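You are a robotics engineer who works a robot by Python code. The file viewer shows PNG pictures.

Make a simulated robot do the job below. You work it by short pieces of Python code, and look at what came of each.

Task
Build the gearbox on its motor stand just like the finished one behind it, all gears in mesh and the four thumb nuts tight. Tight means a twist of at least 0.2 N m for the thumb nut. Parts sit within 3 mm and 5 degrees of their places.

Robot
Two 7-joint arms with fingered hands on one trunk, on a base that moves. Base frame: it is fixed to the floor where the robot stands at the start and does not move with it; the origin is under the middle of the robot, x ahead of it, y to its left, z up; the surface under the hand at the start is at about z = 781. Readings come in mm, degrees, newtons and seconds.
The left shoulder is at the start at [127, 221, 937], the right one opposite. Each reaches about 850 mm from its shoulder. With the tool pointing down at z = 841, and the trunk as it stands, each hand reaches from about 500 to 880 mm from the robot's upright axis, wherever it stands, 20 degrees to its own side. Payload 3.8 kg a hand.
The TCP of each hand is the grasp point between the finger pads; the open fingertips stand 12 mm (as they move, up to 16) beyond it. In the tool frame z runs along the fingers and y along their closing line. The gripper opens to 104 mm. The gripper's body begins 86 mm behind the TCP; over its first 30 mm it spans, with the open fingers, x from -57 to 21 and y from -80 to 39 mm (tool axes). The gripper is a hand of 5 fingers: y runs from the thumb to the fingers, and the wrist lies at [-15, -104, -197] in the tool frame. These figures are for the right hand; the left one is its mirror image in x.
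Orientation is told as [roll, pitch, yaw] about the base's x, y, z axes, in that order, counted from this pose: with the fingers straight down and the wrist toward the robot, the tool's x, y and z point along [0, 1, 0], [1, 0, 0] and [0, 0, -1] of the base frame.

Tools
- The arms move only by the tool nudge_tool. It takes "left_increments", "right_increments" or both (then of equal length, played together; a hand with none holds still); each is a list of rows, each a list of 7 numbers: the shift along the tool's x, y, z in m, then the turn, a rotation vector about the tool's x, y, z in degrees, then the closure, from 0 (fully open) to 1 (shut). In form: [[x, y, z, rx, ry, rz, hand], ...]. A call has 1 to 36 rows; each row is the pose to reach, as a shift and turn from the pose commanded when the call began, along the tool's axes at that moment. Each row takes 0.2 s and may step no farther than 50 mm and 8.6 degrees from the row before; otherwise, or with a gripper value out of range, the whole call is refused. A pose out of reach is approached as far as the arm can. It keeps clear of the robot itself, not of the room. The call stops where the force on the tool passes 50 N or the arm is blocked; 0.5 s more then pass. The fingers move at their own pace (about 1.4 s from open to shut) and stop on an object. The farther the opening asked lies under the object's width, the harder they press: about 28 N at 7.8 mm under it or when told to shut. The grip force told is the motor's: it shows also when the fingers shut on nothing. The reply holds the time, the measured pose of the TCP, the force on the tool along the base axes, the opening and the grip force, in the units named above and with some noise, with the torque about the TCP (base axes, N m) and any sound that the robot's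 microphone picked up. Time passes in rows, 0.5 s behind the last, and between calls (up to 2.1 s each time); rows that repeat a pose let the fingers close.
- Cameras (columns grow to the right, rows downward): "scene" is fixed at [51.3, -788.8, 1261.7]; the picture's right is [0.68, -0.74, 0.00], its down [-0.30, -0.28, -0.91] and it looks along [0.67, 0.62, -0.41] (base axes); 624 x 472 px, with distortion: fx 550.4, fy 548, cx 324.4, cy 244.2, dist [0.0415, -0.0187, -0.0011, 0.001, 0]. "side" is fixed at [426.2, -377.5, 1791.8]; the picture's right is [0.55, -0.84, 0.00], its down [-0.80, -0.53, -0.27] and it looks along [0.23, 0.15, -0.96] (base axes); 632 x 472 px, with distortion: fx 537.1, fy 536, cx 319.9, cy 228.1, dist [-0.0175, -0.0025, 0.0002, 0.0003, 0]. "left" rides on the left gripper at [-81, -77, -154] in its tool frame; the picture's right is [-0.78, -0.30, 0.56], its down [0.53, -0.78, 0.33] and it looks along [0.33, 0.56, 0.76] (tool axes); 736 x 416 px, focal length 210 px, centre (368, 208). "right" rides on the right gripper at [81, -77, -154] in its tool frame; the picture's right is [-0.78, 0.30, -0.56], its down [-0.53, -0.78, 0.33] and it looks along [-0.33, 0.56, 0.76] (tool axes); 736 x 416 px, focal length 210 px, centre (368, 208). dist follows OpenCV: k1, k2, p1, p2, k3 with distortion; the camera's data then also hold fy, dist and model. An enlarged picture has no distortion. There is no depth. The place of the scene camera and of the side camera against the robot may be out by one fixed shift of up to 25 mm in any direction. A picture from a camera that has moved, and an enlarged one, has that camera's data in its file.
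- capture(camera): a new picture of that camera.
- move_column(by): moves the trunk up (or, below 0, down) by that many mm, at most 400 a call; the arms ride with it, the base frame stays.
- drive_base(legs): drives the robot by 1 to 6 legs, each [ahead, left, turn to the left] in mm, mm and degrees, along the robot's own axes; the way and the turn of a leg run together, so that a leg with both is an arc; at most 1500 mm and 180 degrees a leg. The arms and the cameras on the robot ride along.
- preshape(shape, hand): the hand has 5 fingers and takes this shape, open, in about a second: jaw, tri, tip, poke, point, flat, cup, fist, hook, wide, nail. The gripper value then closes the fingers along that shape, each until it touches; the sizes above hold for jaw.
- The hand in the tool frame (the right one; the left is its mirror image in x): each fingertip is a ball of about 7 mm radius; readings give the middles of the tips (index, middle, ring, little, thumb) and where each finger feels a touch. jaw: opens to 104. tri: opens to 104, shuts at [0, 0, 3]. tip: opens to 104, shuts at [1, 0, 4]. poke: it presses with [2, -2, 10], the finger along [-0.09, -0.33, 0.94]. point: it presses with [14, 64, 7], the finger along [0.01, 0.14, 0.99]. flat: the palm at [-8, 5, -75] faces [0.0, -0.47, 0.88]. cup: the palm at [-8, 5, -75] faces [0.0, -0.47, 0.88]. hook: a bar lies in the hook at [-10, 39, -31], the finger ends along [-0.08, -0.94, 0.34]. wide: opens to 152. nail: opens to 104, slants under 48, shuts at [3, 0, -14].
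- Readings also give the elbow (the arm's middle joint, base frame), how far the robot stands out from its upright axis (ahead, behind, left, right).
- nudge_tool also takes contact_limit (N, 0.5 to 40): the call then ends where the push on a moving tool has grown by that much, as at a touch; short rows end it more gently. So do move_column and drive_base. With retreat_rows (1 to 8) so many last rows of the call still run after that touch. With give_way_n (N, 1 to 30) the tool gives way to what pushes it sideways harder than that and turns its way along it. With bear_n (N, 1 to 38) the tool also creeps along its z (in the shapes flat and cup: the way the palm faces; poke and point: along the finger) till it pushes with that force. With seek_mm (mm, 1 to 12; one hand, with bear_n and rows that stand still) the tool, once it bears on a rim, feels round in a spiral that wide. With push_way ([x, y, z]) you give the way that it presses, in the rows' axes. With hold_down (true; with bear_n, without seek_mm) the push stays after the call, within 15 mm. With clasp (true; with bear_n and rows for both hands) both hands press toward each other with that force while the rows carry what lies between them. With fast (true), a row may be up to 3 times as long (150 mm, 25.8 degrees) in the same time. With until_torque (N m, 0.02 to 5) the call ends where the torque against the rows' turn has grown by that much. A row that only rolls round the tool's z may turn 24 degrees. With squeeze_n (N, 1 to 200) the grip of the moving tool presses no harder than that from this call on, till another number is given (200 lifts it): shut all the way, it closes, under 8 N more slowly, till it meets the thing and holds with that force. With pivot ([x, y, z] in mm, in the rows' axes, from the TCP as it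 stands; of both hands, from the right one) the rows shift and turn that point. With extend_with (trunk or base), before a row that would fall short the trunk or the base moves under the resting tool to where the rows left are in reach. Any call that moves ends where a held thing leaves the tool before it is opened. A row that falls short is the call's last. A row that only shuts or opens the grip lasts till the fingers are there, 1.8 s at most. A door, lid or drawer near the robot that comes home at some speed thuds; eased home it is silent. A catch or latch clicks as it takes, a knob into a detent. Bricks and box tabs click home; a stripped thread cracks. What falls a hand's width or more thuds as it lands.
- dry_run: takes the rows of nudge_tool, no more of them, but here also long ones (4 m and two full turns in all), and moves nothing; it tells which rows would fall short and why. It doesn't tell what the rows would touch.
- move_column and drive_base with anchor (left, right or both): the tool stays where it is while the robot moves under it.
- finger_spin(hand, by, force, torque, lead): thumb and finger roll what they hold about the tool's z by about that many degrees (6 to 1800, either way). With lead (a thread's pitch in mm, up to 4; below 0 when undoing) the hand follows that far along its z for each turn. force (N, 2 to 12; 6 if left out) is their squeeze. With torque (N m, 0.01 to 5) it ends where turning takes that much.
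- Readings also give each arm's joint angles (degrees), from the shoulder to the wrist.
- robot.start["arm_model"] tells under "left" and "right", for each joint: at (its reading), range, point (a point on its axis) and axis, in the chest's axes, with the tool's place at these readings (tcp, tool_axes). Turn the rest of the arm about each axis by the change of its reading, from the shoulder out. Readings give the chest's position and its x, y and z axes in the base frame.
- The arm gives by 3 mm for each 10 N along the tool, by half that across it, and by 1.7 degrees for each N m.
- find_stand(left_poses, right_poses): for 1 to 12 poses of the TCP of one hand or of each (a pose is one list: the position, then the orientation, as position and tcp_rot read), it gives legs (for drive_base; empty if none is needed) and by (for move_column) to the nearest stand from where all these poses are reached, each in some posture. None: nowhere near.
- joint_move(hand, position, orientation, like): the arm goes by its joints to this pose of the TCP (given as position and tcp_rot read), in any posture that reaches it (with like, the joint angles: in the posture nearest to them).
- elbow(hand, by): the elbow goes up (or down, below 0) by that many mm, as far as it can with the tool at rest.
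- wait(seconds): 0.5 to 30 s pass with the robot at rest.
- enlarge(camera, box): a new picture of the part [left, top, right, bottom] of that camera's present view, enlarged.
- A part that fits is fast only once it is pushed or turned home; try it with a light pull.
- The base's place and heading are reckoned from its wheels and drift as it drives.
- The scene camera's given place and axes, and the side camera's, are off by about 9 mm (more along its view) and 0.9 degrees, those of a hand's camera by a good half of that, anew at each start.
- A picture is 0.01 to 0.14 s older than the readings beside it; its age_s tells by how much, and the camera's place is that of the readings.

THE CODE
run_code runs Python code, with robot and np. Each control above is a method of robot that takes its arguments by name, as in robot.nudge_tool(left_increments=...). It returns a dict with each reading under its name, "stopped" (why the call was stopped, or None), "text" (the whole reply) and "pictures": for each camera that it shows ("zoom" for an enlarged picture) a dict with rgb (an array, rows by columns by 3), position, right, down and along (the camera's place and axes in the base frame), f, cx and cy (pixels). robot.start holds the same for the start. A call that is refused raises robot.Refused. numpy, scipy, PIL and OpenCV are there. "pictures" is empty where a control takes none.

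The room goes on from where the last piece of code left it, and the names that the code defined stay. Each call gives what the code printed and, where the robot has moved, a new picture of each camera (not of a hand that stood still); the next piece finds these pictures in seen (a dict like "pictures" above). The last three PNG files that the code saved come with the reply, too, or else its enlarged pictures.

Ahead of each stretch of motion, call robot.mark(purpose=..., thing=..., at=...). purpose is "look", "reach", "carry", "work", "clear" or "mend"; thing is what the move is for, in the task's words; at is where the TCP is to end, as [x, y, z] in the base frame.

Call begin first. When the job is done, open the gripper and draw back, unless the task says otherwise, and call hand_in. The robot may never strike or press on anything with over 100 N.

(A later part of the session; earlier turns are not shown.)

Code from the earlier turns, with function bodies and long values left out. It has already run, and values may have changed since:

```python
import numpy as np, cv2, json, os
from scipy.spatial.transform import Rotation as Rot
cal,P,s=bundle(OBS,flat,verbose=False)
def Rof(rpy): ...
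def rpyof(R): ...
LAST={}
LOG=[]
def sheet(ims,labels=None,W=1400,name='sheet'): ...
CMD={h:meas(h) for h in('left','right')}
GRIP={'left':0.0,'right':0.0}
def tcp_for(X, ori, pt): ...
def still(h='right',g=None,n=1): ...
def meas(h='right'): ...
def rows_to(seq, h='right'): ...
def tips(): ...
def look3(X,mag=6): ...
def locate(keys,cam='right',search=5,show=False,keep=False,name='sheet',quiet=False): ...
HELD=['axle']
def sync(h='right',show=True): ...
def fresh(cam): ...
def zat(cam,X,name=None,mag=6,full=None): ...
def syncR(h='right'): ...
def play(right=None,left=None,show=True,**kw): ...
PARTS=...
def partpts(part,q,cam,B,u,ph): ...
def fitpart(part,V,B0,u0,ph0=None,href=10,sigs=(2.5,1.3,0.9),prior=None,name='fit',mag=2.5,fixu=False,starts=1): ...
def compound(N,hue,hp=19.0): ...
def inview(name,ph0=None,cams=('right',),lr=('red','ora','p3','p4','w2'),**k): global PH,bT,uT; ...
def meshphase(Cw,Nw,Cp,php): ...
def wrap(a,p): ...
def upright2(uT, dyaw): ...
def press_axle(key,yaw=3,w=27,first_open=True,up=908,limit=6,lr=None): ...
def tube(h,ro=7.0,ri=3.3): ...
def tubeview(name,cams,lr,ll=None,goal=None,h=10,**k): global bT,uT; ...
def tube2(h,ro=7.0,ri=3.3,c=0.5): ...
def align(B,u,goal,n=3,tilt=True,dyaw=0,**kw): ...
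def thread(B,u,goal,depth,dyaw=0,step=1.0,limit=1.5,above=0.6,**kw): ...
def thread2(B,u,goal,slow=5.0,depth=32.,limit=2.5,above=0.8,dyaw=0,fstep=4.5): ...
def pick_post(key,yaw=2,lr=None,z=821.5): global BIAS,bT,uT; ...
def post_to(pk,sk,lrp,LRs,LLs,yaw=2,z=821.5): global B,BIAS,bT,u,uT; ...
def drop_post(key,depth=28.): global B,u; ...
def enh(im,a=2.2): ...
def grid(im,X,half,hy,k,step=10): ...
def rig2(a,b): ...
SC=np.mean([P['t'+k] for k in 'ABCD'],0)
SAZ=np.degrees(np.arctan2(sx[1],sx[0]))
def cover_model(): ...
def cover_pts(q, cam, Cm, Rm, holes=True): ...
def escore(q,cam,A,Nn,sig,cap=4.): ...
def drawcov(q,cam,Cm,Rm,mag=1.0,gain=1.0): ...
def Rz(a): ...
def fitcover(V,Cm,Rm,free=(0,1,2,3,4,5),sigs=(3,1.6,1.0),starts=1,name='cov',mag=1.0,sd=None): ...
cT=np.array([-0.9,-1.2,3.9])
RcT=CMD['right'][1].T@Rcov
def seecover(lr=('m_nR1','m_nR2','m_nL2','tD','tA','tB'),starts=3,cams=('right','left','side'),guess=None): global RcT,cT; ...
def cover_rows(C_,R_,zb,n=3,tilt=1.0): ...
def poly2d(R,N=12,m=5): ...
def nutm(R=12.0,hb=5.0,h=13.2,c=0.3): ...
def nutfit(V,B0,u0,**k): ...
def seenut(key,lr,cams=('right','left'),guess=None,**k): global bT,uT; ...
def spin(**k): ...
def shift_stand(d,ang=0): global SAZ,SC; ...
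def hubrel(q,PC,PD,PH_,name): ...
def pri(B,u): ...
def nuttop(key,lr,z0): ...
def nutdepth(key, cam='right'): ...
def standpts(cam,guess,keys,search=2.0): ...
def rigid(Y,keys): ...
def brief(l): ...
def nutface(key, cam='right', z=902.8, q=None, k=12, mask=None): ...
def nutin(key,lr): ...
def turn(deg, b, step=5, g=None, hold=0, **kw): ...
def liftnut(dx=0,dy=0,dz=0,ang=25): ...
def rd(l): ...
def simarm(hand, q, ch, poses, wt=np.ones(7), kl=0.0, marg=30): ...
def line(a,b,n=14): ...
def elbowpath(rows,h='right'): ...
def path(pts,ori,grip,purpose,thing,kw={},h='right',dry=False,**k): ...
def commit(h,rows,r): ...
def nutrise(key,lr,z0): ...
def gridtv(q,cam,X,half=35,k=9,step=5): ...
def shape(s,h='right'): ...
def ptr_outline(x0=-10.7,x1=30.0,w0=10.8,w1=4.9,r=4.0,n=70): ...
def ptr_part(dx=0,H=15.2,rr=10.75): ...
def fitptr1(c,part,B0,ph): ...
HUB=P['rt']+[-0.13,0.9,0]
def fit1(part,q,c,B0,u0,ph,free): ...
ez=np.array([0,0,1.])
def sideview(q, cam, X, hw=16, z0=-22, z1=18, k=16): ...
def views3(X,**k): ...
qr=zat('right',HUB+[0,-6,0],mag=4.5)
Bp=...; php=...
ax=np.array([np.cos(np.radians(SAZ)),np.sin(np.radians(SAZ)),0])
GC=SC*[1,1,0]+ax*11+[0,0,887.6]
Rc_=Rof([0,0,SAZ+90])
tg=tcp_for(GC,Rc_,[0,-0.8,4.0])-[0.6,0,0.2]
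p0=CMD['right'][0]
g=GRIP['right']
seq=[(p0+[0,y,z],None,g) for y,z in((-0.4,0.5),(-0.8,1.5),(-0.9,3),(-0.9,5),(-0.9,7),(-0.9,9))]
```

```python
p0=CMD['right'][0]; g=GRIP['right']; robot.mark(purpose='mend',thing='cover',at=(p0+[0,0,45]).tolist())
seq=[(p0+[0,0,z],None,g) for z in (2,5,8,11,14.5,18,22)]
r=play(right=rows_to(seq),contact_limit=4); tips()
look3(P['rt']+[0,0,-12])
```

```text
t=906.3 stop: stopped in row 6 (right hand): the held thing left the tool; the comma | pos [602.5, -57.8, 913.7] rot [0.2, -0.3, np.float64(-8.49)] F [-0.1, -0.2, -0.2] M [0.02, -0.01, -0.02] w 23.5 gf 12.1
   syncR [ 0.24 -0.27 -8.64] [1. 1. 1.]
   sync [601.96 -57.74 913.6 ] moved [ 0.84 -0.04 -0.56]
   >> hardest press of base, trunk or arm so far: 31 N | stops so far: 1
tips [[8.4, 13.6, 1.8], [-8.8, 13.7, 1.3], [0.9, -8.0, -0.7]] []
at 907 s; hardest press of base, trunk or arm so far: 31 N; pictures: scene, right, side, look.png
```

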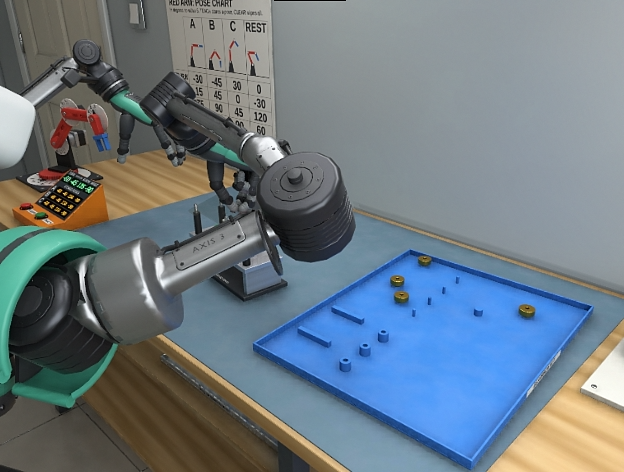

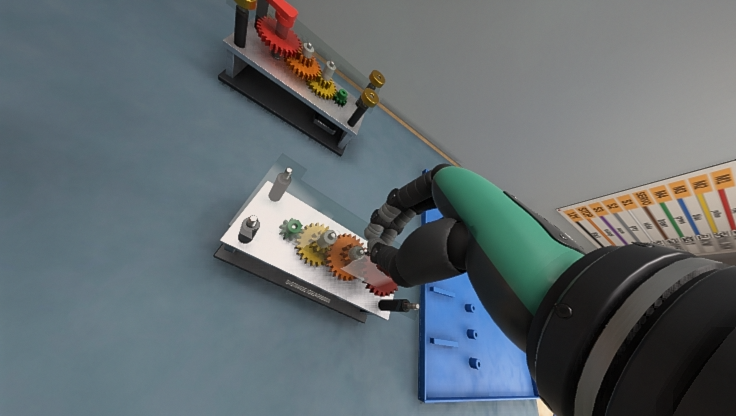

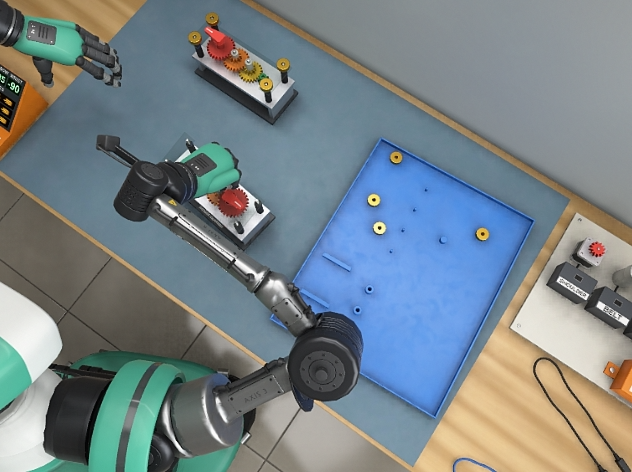

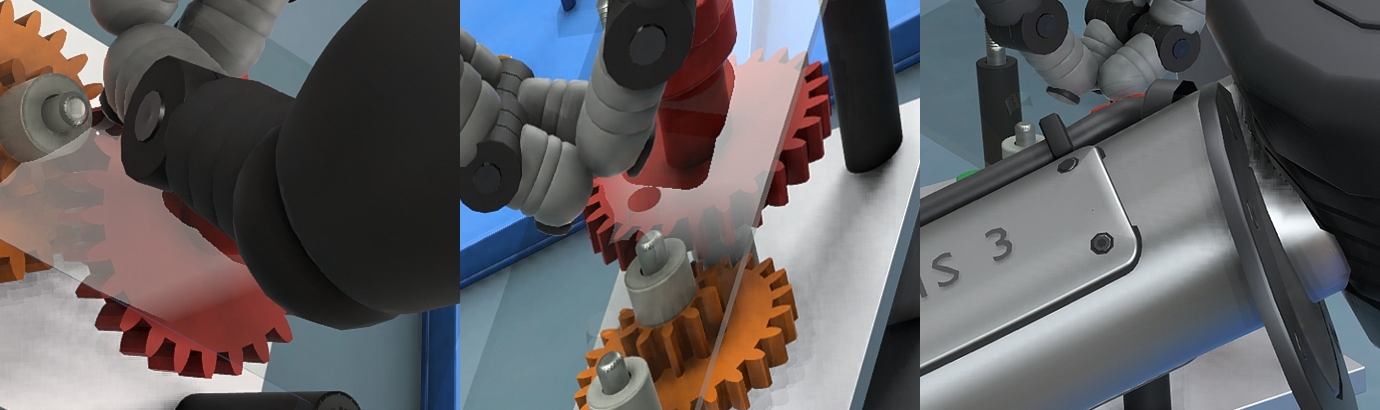

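```python
for c in('right','left','scene','side'): fresh(c)
ims=[zat('right',(P['tA']+P['tB'])/2,mag=4)['rgb'],zat('left',(P['tA']+P['tB'])/2-[0,0,8],mag=5)['rgb'],zat('left',P['rt']-[0,0,5],mag=5)['rgb'],zat('right',P['tD']-[0,0,8],mag=6)['rgb'],zat('side',(P['tC']+P['tD'])/2)['rgb'],zat('scene',(P['tA']+P['tB'])/2)['rgb']]
sheet([np.clip(i*1.25,0,255).astype(np.uint8) for i in ims],W=1500)
print(LOG[-1])
```

```text
clock: 906.3
left_position: [618.0, 239.4, 938.9]
left_tcp_rot: [-0.3, 0.0, -54.3]
left_force: [-0.4, -0.2, -0.3]
left_moment: [-0.02, 0.0, 0.01]
left_gripper_width: 103.6
left_gripper_force: 0.1
left_shape: jaw
left_fingertips: [[-6.1, 58.1, 2.8], [10.5, 58.8, 4.0], [28.9, 60.0, -1.1], [43.1, 56.5, -19.5], [0.5, -58.6, 2.5]]
left_joint angles: [119.8, 13.6, -52.7, 50.6, 93.6, -94.6, -38.7]
left_elbow: [284.3, 344.8, 973.7]
right_position: [602.8, -55.9, 913.7]
right_tcp_rot: [0.2, -0.3, -8.3]
right_force: [-0.1, -0.2, -0.2]
right_moment: [0.02, -0.01, -0.02]
right_gripper_width: 23.5
right_gripper_force: 12.1
right_shape: tri
right_fingertips: [[8.4, 13.6, 1.8], [-8.8, 13.7, 1.3], [-24.5, -3.9, -64.8], [-36.8, -5.9, -71.5], [0.9, -8.0, -0.7]]
right_joint angles: [-26.9, 121.1, 81.3, 120.5, 81.3, -102.2, 88.6]
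right_elbow: [459.7, -376.2, 1036.9]
right joints allow a turn about the tool's z of: [60.0, -190.0]
trunk travel left (down, up): [-46.0, 410.0]
robot x, y, heading: [21.8, -76.9, 25.0]
stands out: [742.0, 360.0, 346.0, 524.0]
chest position: [104.5, -37.4, 947.8]
chest axes: [[0.8203, 0.3848, -0.4232], [-0.4246, 0.9054, 0.0001], [0.3832, 0.1796, 0.9061]]
hardest press of base, trunk or arm so far: 31 N
stops so far: 1
stopped in row 6 (right hand): the held thing left the tool; the commanded pose is now the measured one
at 907 s; hardest press of base, trunk or arm so far: 31 N; pictures: sheet.png
```

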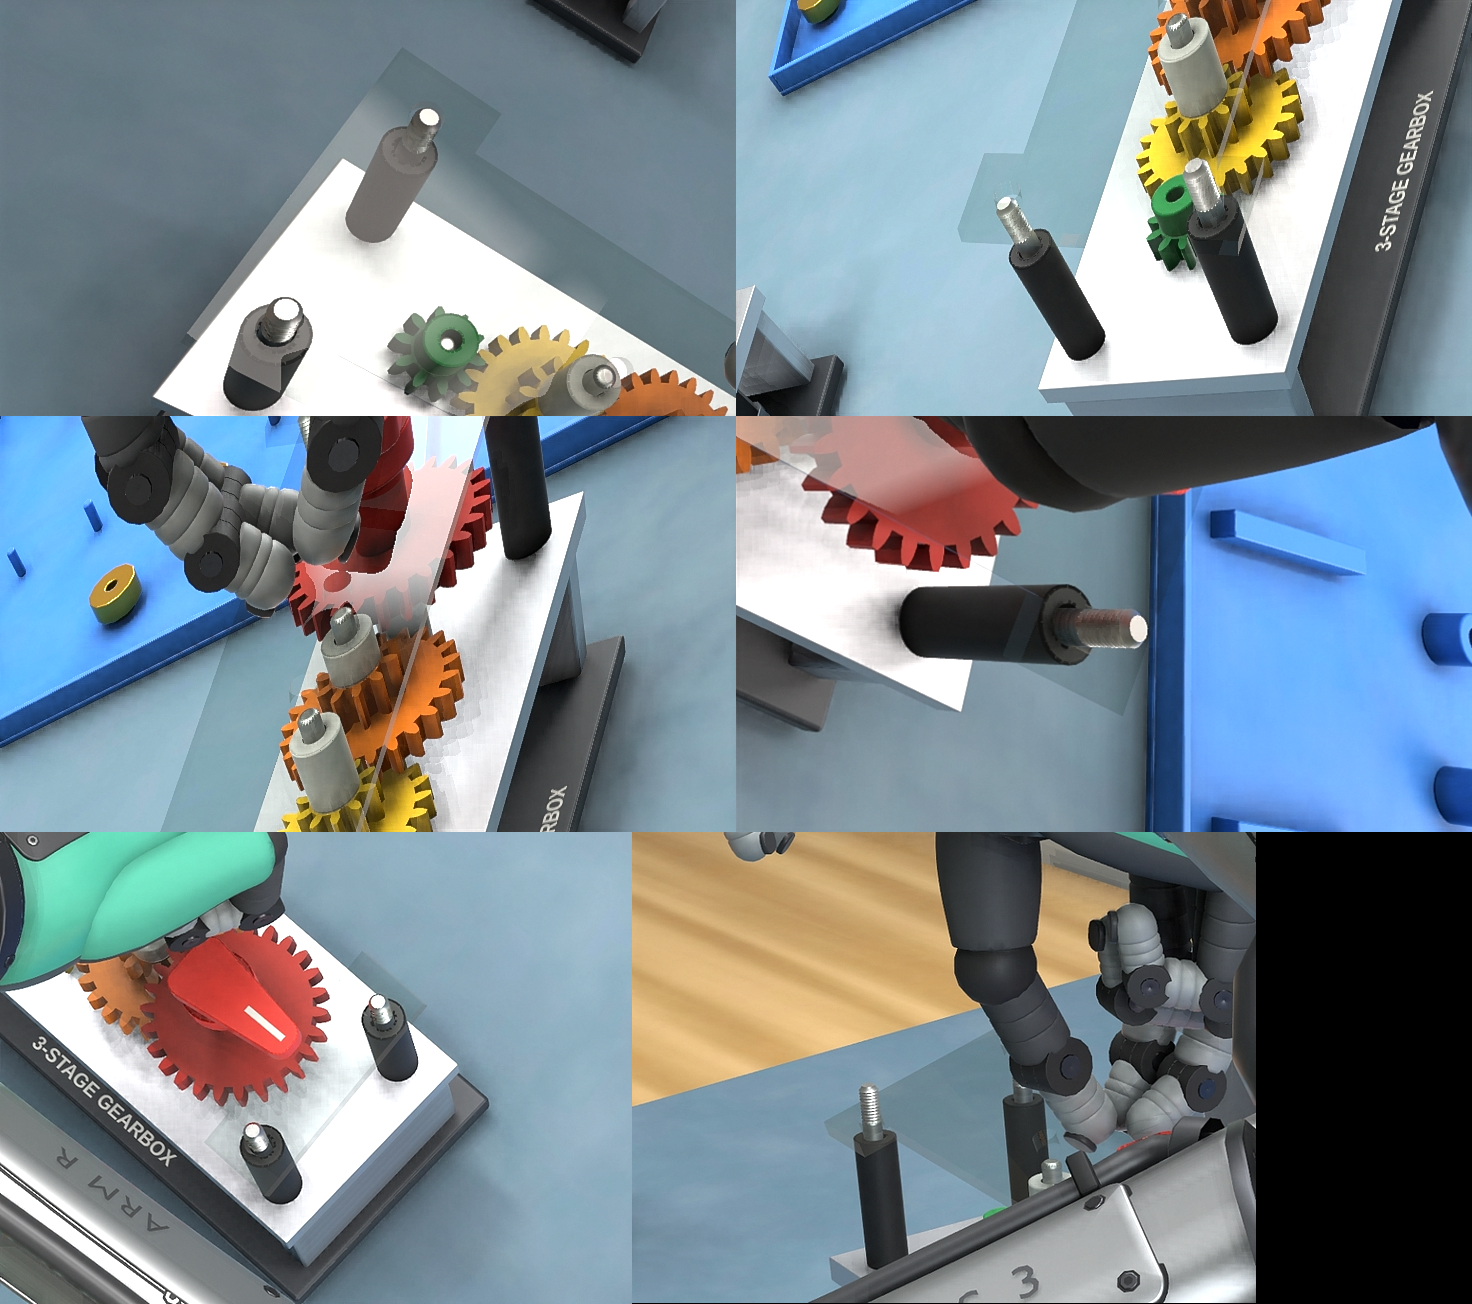

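```python
best=None
locate(['m_nR1','m_nR2','m_nL2','tA','tB','tD'],search=3); locate(['n1','m_nR1','m_nR2','tA','tB'],cam='left',search=3)
Cg=np.array([SC[0],SC[1],896.]); ex=ax
V=[(zat('right',Cg-70*ex,mag=3.5),'right'),(zat('right',P['tD']-[0,0,8],mag=5),'right'),(zat('left',Cg-60*ex,mag=5),'left'),(zat('left',Cg+30*ex,mag=5),'left'),(zat('side',Cg+70*ex),'side'),(zat('scene',Cg-70*ex),'scene')]
for z,roll,pit in((896,10,0),(897,12,2),(895,8,2)):
    Rg_=Rz(SAZ)@Rot.from_euler('xyz',[roll,pit,0],degrees=True).as_matrix()
    C_,R_=fitcover(V,np.array([SC[0],SC[1],z*1.]),Rg_,starts=4,sd=np.array([1.5,1.5,3,4,2,1.]))
    print(C_-SC*[1,1,0],Rot.from_matrix(Rz(-SAZ)@R_).as_euler('xyz',degrees=True),[np.round(C_+R_@[*h,-2.5]-P['t'+k],1) for k,h in (('A',(-85,26)),('B',(-85,-26)),('C',(85,26)),('D',(85,-26)))])
```

```text
right corr [ 0.12 -0.59 -0.7  -0.02 -0.05  0.05] n 5 dropped [] rms 0.32 | true [603.39 -58.25 914.01] [ 0.17 -0.26 -8.45] minus cmd [ 1.43 -0.5   0.41]
left corr [ 0.32  0.21 -0.6   0.01  0.   -0.02] n 5 dropped [] rms 0.38
scores [np.float64(1242.7), np.float64(1242.7), np.float64(1241.2), np.float64(1241.0)] moved [-1.04  0.46  0.4   3.83  0.01  0.12]
[ -1.04   0.46 896.4 ] [15.49 -0.01  0.08] [array([-1.4,  0.5, -1. ]), array([  0.4,   0.2, -14.9]), array([-1.4,  0.8, -1. ]), array([  0.4,   0.4, -14.8])]
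scores [np.float64(1241.1), np.float64(1238.9), np.float64(1238.5), np.float64(1237.5)] moved [-1.02  0.5  -0.57  2.32 -2.86  0.83]
[ -1.02   0.5  896.43] [15.32 -0.    0.09] [array([-1.3,  0.5, -1. ]), array([  0.3,   0.2, -14.8]), array([-1.4,  0.9, -1.1]), array([  0.4,   0.5, -14.7])]
scores [np.float64(1240.3), np.float64(1239.2), np.float64(1235.6), np.float64(1222.5)] moved [-0.99  0.5   1.44  5.1  -2.9   0.76]
[ -0.99   0.5  896.44] [15.31 -0.02  0.11] [array([-1.3,  0.5, -1. ]), array([  0.3,   0.2, -14.8]), array([-1.3,  0.9, -1. ]), array([  0.5,   0.5, -14.7])]
at 907 s; hardest press of base, trunk or arm so far: 31 N; pictures: cov.png
```

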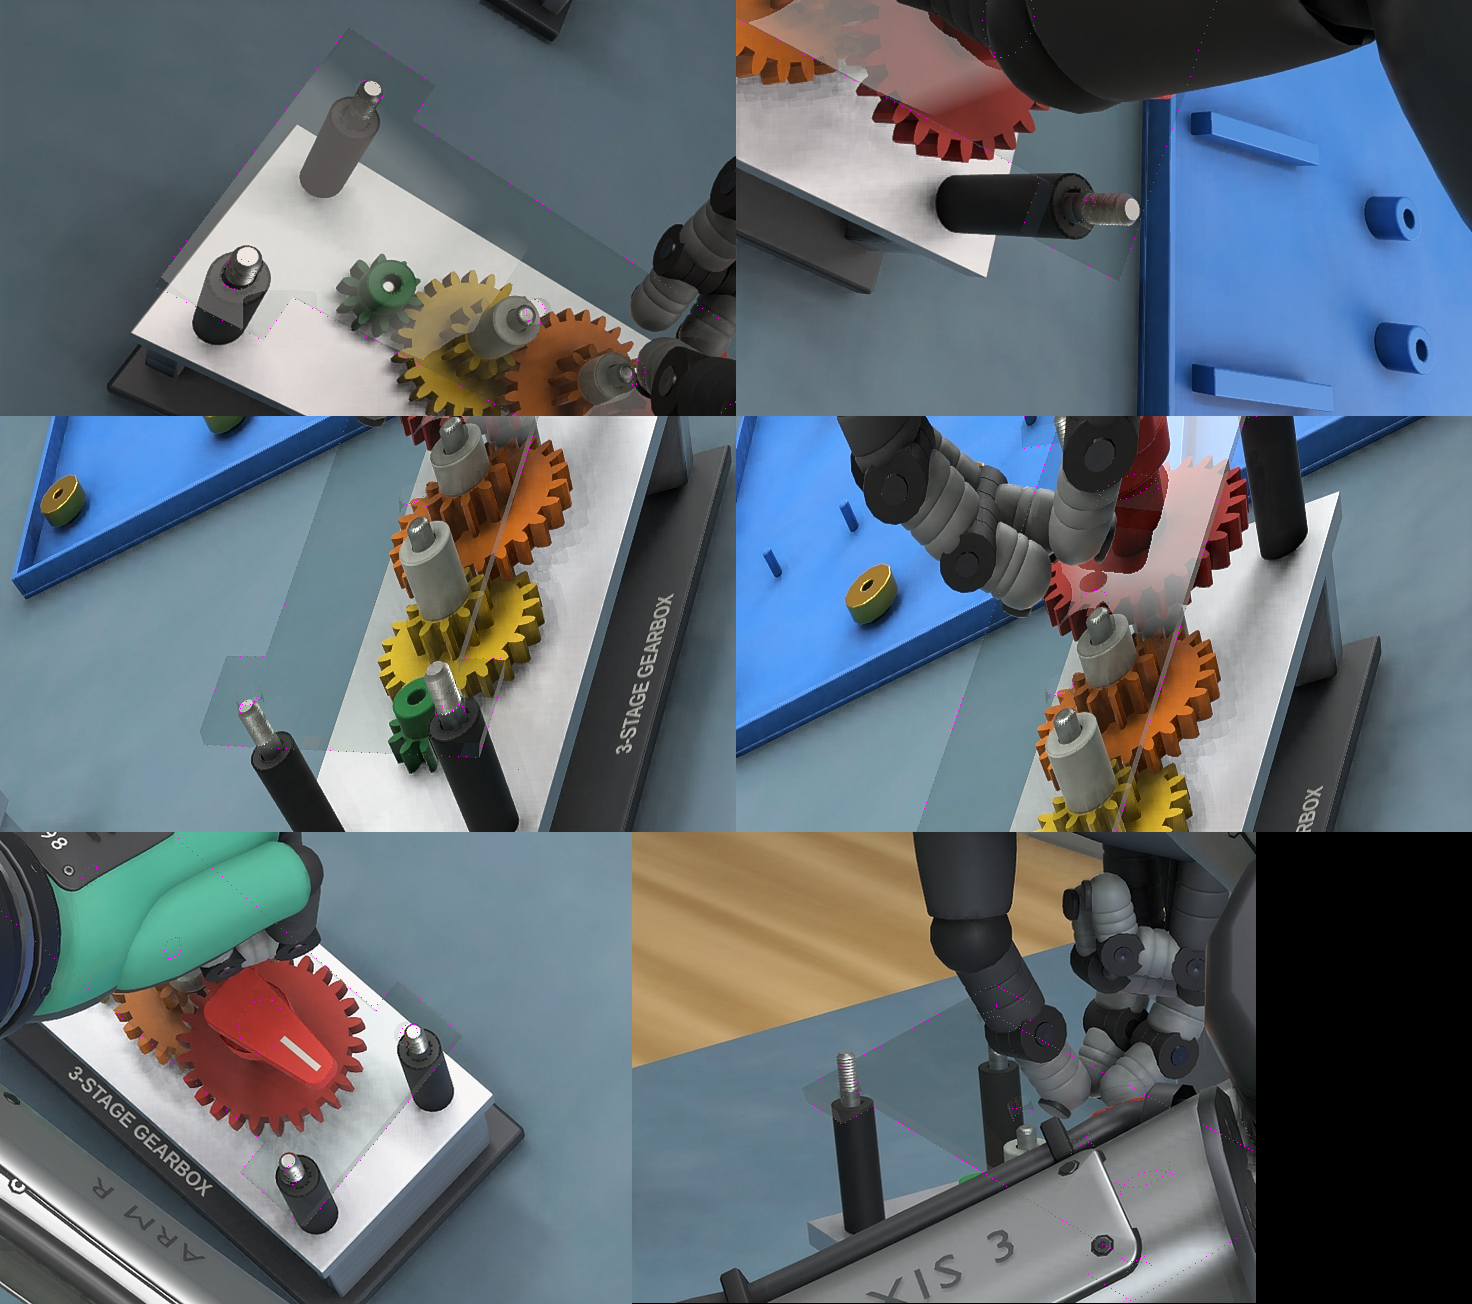

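```python
C_c=np.array([SC[0]-1.03,SC[1]+0.48,896.42]); R_c=Rz(SAZ)@Rot.from_euler('xyz',[15.4,0,0.09],degrees=True).as_matrix()
Rt_=R_c@np.diag([-1.,1,-1]); print(rpyof(Rt_))
tg=tcp_for(C_c,Rt_,[15.5,-0.6,2.6])-[1.0,-0.4,0.4]; p0=CMD['right'][0]; pre=tg-Rt_[:,2]*24; print(p0,pre,tg)
r=path([p0+[-1,0,12],pre],Rt_,0.40,'mend','cover',v=8,acc=4,blend=6,gspan=(0.3,0.9),ospan=(0.2,1))
if r is not None:
    print(r['right_joint angles']); locate(['m_nR1','m_nR2','m_nL2','tA','tB','tD'],search=3)
    pt,Rt=meas(); print('cover in tool',Rt.T@(C_c-pt))
```

```text
[  0.   -15.4   -8.24]
[601.96 -57.74 913.6 ] [591.86 -59.34 921.82] [598.17 -60.25 898.69]
elbow: nearest the table [ 458. -375. 1038.] gap 256 | end [ 452. -378. 1046.] q [ -22.  121.   78.  132.   70. -104.   96.] margin 11
t=908.7 stop:  | pos [592.6, -58.7, 922.8] rot [0.1, -15.3, np.float64(-8.39)] F [-0.4, 1.0, -0.1] M [0.02, 0.0, -0.02] w 57.9 gf 0.2
   >> hardest press of base, trunk or arm so far: 31 N | stops so far: 1
tips [[9.0, 37.3, 3.5], [-8.7, 37.1, 3.8], [0.6, -37.8, 2.7]] []
elbow [453.9, -378.4, 1044.4]
[-23.4, 121.2, 78.9, 131.7, 69.9, -105.0, 95.9]
right corr [-0.1  -0.24  0.31  0.08 -0.11  0.13] n 5 dropped ['tD'] rms 0.34 | true [593.08 -59.86 922.58] [  0.19 -15.63  -8.45] minus cmd [ 1.22 -0.53  0.76]
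cover in tool [15.53 -1.09 26.91]
at 909 s; hardest press of base, trunk or arm so far: 31 N; pictures: scene, right, side, 3828_zoom.png, 3829_zoom.png, 3830_zoom.png
```

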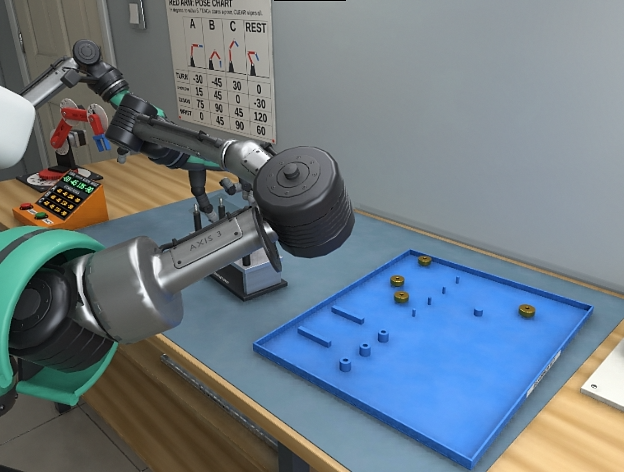

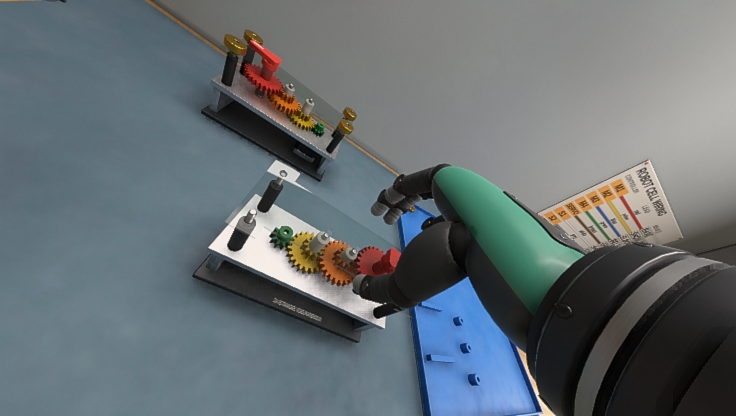

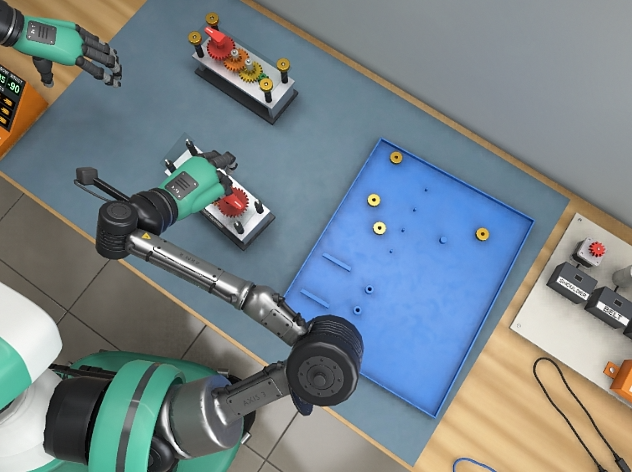

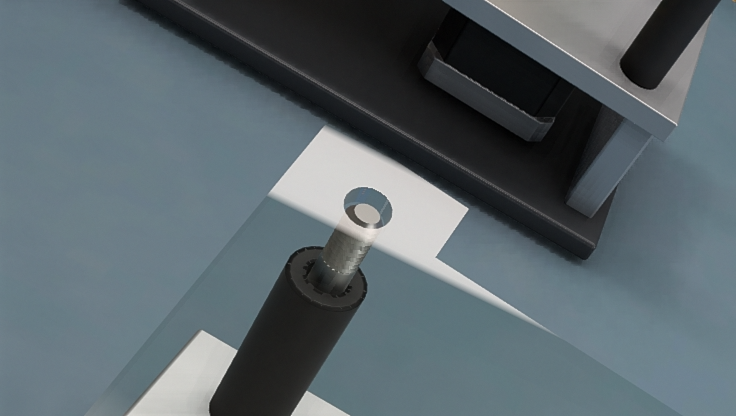

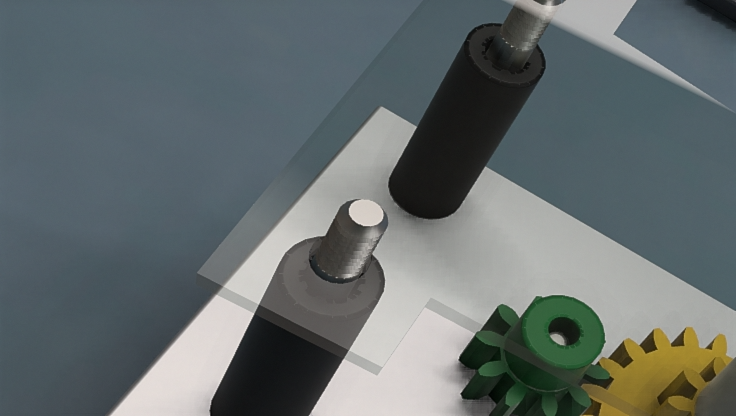

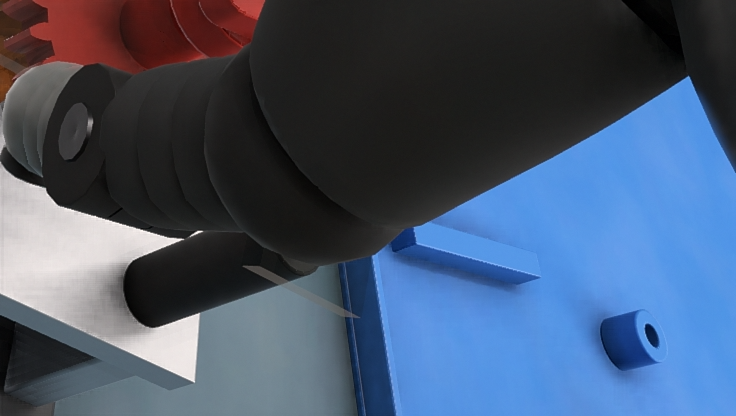

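```python
p0,Rc=CMD['right']; tg=p0+Rc@[0,-0.4,24.3]
r=path([tg],None,0.43,'mend','cover',v=10,acc=5)
r=play(right=still(g=1.0,n=2),squeeze_n=16); tips()
def covfit(guess=None,sd=(1.5,1.5,2,3,2,1.),starts=2,lr=('m_nR1','m_nR2','m_nL2','tA','tB'),cams=('right','left','side'),ll=('n1','m_nR1','m_nR2','tA','tB')):
    global cT,RcT
    locate(list(lr),search=3,quiet=True); fresh('side')
    if 'left' in cams: locate(list(ll),cam='left',search=3,quiet=True)
    pt,Rt=meas(); Cg,Rg_=guess or (pt+Rt@cT,Rt@RcT); ex=Rg_[:,0]; V=[(zat('right',Cg-65*ex,mag=3.5),'right')]
    if 'left' in cams: V+=[(zat('left',Cg-60*ex,mag=5),'left'),(zat('left',Cg+30*ex,mag=5),'left')]
    if 'side' in cams: V+=[(zat('side',Cg+70*ex),'side'),(zat('side',Cg-70*ex),'side')]
    C_,R_=fitcover(V,Cg,Rg_,starts=starts,sd=np.array(sd)); cT=Rt.T@(C_-pt); RcT=Rt.T@R_
    print('centre',C_-SC*[1,1,0],'rpy',Rot.from_matrix(Rz(-SAZ)@R_).as_euler('xyz',degrees=True),'tool',cT)
    print([np.round(C_+R_@[*h,-2.5]-P['t'+k],1) for k,h in (('A',(-85,26)),('B',(-85,-26)),('C',(85,26)),('D',(85,-26)))]); return C_,R_
C_,R_=covfit((C_c,R_c))
```

```text
elbow: nearest the table [ 454. -380. 1039.] gap 257 | end [ 453. -380. 1039.] q [ -24.  120.   75.  133.   67. -102.   98.] margin 10
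t=910.1 stop:  | pos [597.9, -60.0, 900.5] rot [0.0, -15.2, np.float64(-8.39)] F [0.1, -0.3, 1.0] M [0.02, -0.03, -0.01] w 59.9 gf 0.1
   >> hardest press of base, trunk or arm so far: 31 N | stops so far: 1
tips [[9.0, 37.3, 3.5], [-8.7, 37.1, 3.8], [0.6, -37.8, 2.7]] []
elbow [457.9, -382.1, 1037.3]
t=911.5 stop:  | pos [598.1, -59.8, 900.6] rot [0.0, -15.2, np.float64(-8.29)] F [1.1, -0.3, -1.0] M [0.01, 0.01, 0.03] w 44.3 gf 15.5
   >> hardest press of base, trunk or arm so far: 31 N | stops so far: 1
tips [[9.1, 28.9, 3.9], [-9.5, 29.1, 4.5], [0.2, -29.8, 3.4]] ['right_mean force: [0.37, -0.06, 0.1]', 'right_touch: [[8.6, 25.4, 3.9], [-9.4, 25.8, 4.4], -, -, [0.0, -25.2, 2.8]]']
scores [np.float64(1040.4), np.float64(1040.4)] moved [ 0.33 -0.16 -0.16  0.21 -0.02 -0.16]
centre [ -0.7    0.32 896.26] rpy [15.71  0.01 -0.02] tool [15.08 -0.56  2.49]
[array([-0.9,  0.3, -1. ]), array([  0.9,   0.1, -15.1]), array([-1.2,  0.7, -1.1]), array([  0.7,   0.4, -15.1])]
at 911 s; hardest press of base, trunk or arm so far: 31 N; pictures: scene, right, side, cov.png
```

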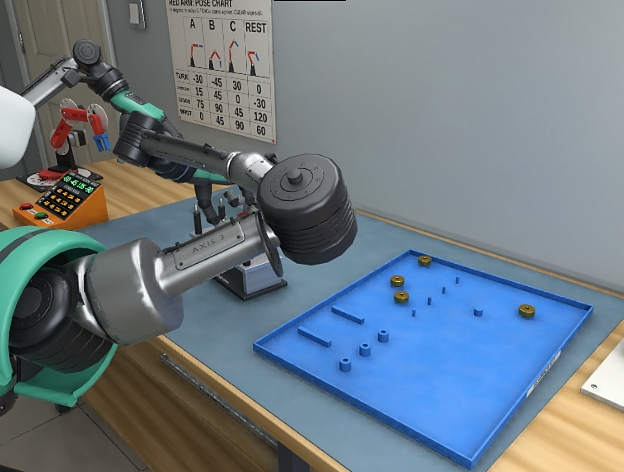

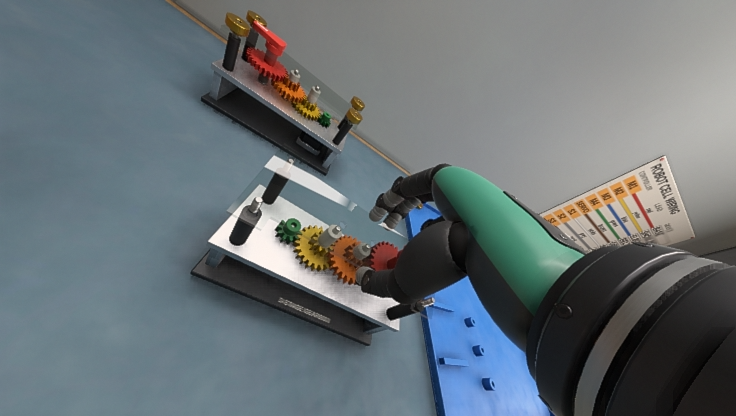

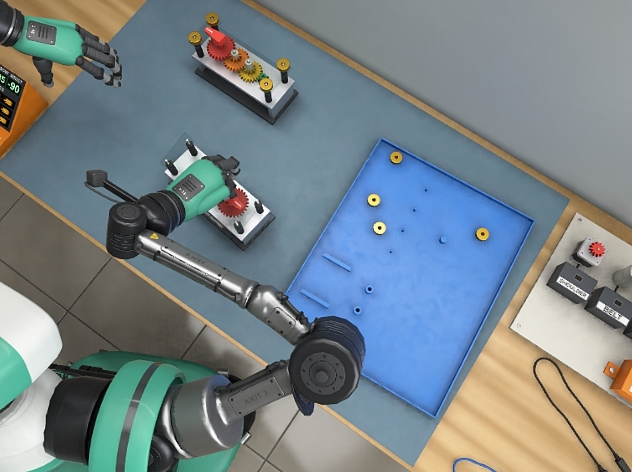

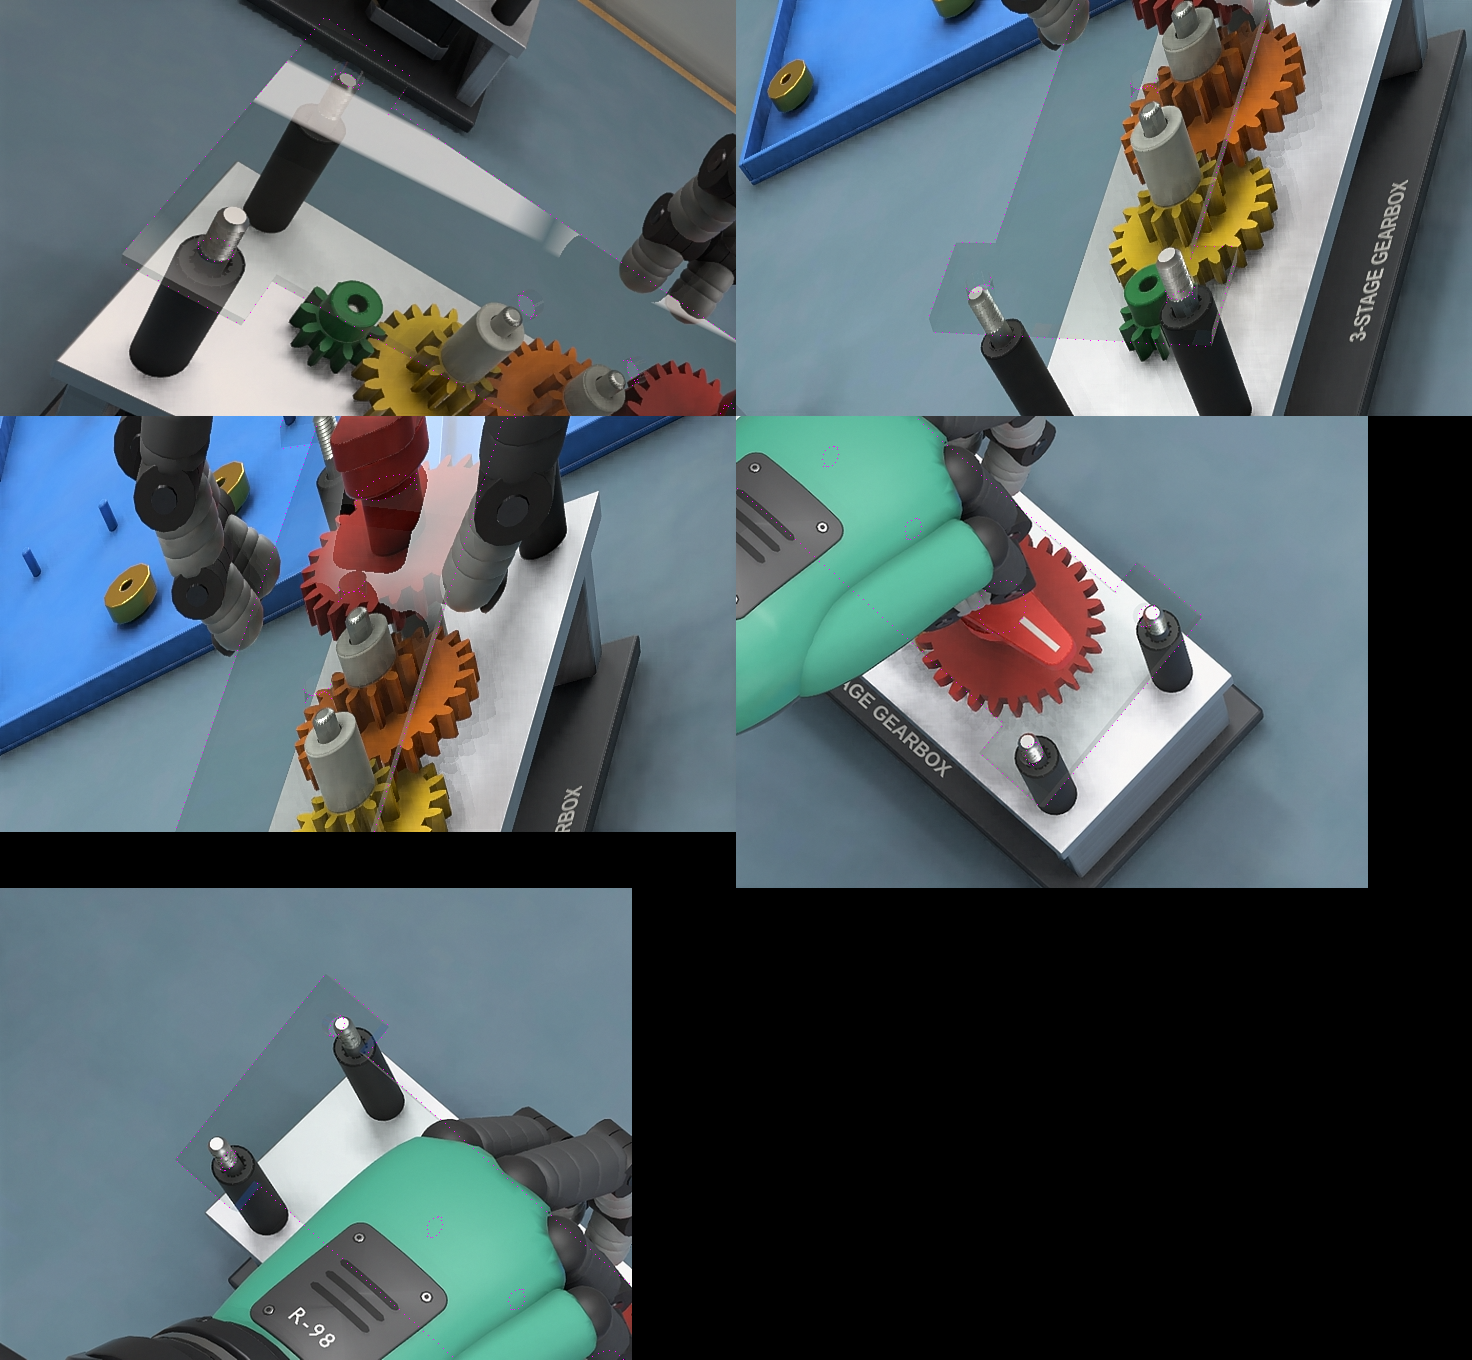

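```python
def covrows(C_,R_,goals):
    # rows that take the held cover from its measured pose through the goal poses
    pt,Rt=meas(); p0,Rc=CMD['right']; seq=[]
    for Cg,Rg_ in goals:
        dR=Rg_@R_.T; seq.append((p0+(Cg+dR@(pt-C_))-pt,dR@Rc,GRIP['right']))
    return rows_to(seq)
lat=Rz(SAZ)[:,1]; goals=[]; th0=15.7
for t in (np.arange(10)+1)/10:
    th=np.radians(th0*(1-t)); h=-1.0+2.8*min(1,t*1.5)
    goals.append((SC*[1,1,0]+lat*(26*np.cos(th)-26+0.2*(1-t))+[0,0.3*(1-t),902+h+2.5*np.cos(th)-26*np.sin(th)],Rz(SAZ)@Rot.from_euler('x',th).as_matrix()))
rows=covrows(C_,R_,goals); print(robot.dry_run(right_increments=rows)['text'][:40]); elbowpath(rows)
robot.mark(purpose='mend',thing='cover',at=(CMD['right'][0]+[0,0,10]).tolist())
r=play(right=rows,contact_limit=4); tips()
C_,R_=covfit()
```

```text
every row is in reach
right fingertips a
elbow: nearest the table [ 455. -380. 1037.] gap 255 | end [ 452. -379. 1044.] q [ -23.  121.   76.  121.   83. -100.   89.] margin 12
t=913.9 stop:  | pos [600.3, -62.0, 908.3] rot [-0.1, 0.4, np.float64(-8.29)] F [0.4, -0.4, -0.9] M [0.01, -0.01, -0.03] w 42.6 gf 15.8
   >> hardest press of base, trunk or arm so far: 31 N | stops so far: 1
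tips [[9.1, 28.9, 3.9], [-9.5, 29.1, 4.5], [-0.6, -31.0, 3.1]] ['right_touch: [[9.5, 24.3, 4.1], [-9.0, 23.9, 4.6], -, -, [-0.2, -26.0, 3.3]]']
scores [np.float64(1011.5), np.float64(1010.3)] moved [-0.9   0.23  0.02  0.05  0.91  0.45]
centre [ -0.91  -0.36 905.9 ] rpy [0.1  0.49 0.32] tool [15.18 -1.48  2.48]
[array([-1.3, -0.2,  2.3]), array([-1.5, -0.5,  2.2]), array([-0.6,  0.1,  0.8]), array([-0.7, -0.3,  0.8])]
at 914 s; hardest press of base, trunk or arm so far: 31 N; pictures: scene, right, side, cov.png
```

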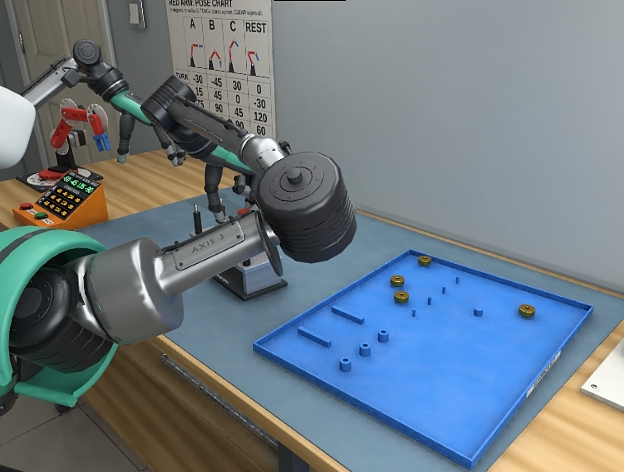

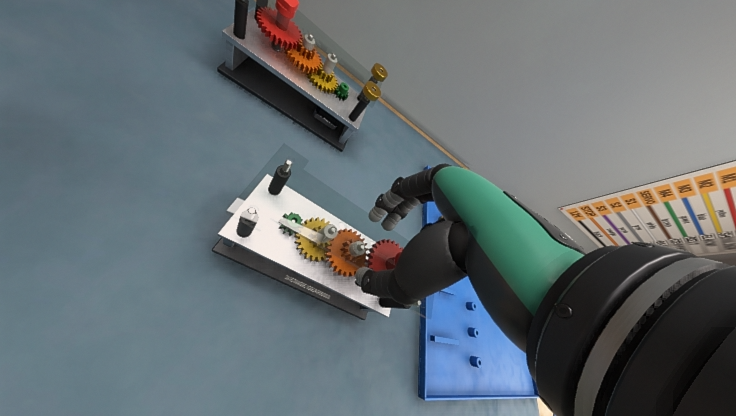

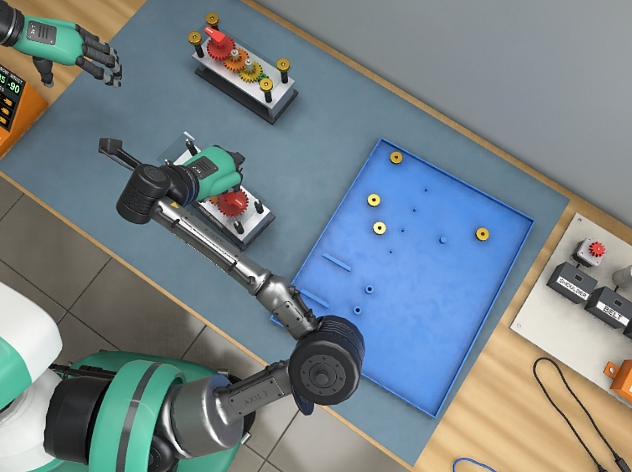

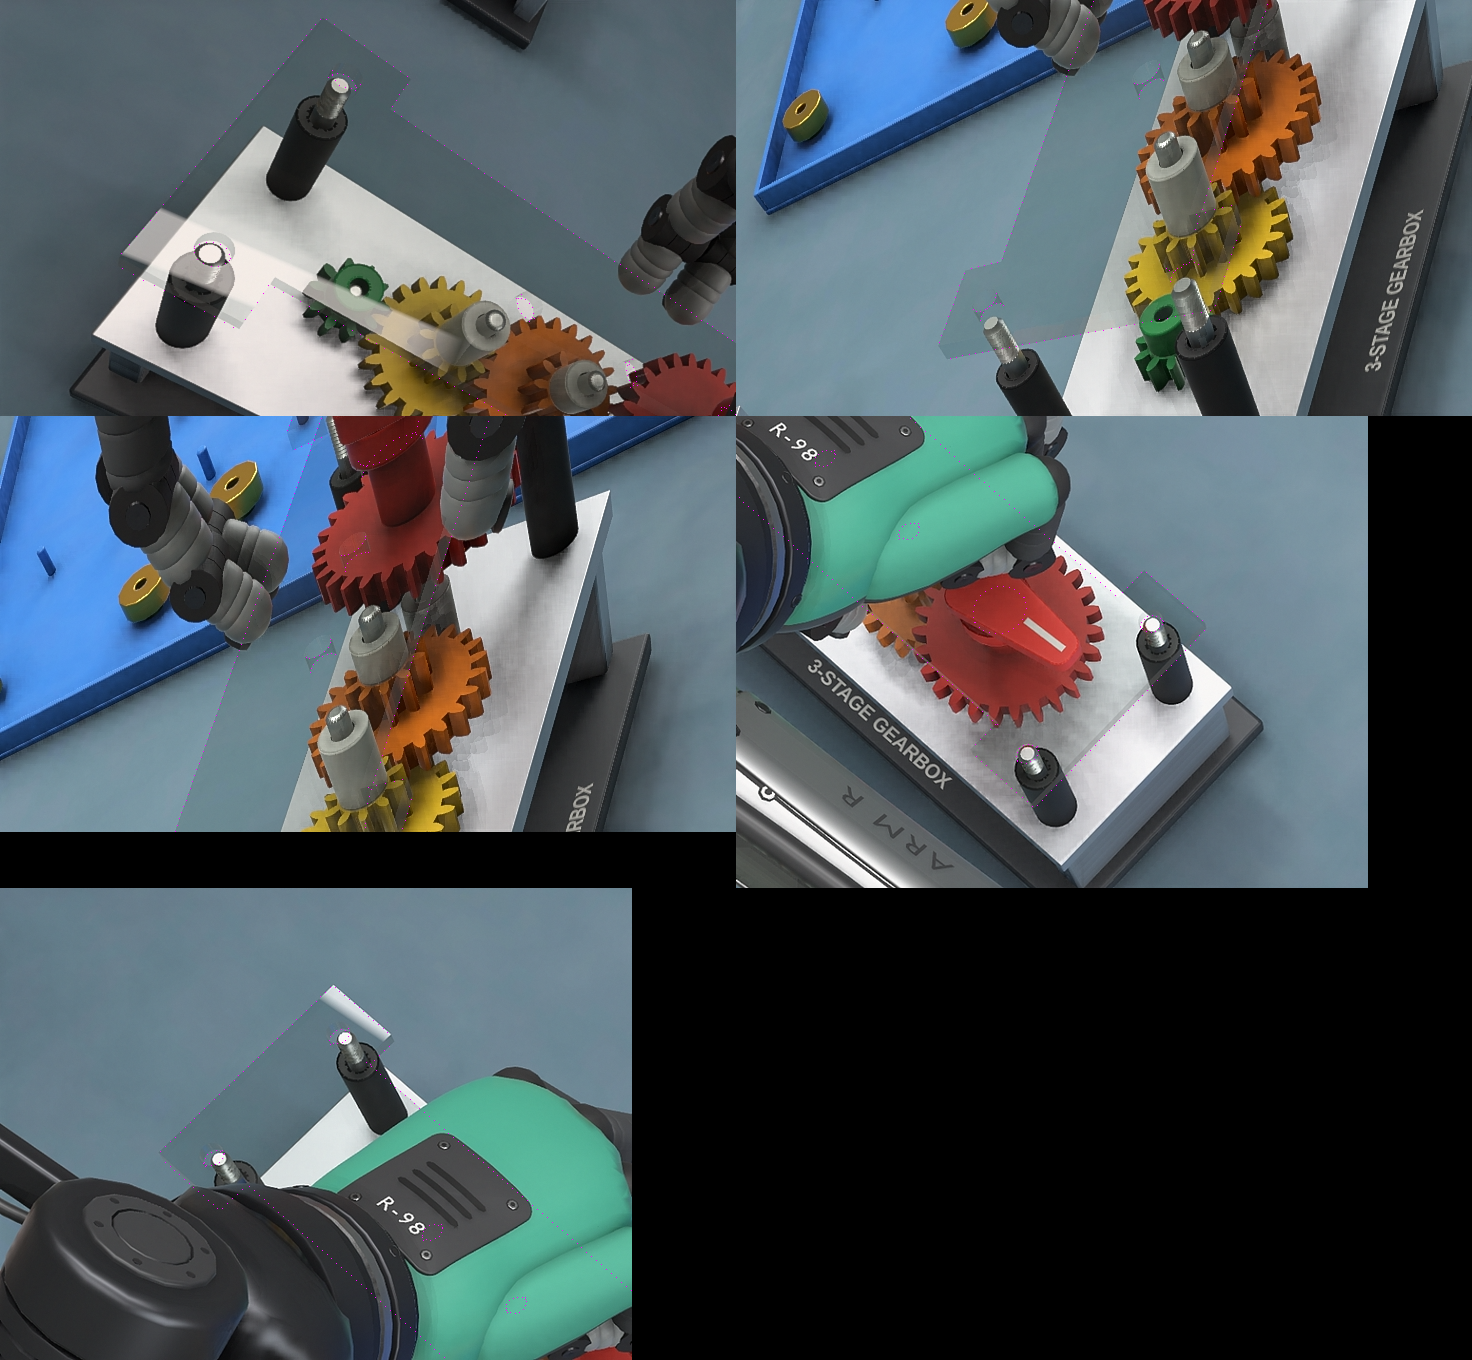

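```python
p0=CMD['right'][0]; g=GRIP['right']
seq=[(p0+[0.7*min(1,z/3),0.2*min(1,z/3),z],None,g) for z in (1.5,4,7,10,14,19,24,28)]
r=play(right=rows_to(seq),contact_limit=4); tips()
look3(P['x3']+[0,0,0])
syncR('left'); sync('left'); print(CMD['left'][0],LAST['left_position'],LAST['left_tcp_rot'])
```

```text
t=916.0 stop:  | pos [601.0, -61.8, 935.9] rot [-0.2, 0.2, np.float64(-8.29)] F [-0.2, 0.1, 0.2] M [0.02, -0.01, -0.01] w 42.6 gf 16.6
   >> hardest press of base, trunk or arm so far: 31 N | stops so far: 1
tips [[9.1, 28.9, 3.9], [-9.5, 29.1, 4.5], [-0.6, -31.0, 3.1]] ['right_touch: [[8.9, 23.4, 4.7], [-8.9, 24.4, 4.7], -, -, [-0.1, -25.5, 3.5]]']
   syncR [ -0.2   -0.02 -54.4 ] [1. 1. 1.]
   sync [618.84 238.96 939.98] moved [ 0.08 -0.12  0.17]
[618.84 238.96 939.98] [618.9, 237.5, 938.8] [-0.3, 0.0, np.float64(-54.49)]
at 916 s; hardest press of base, trunk or arm so far: 31 N; pictures: scene, right, side, look.png
```

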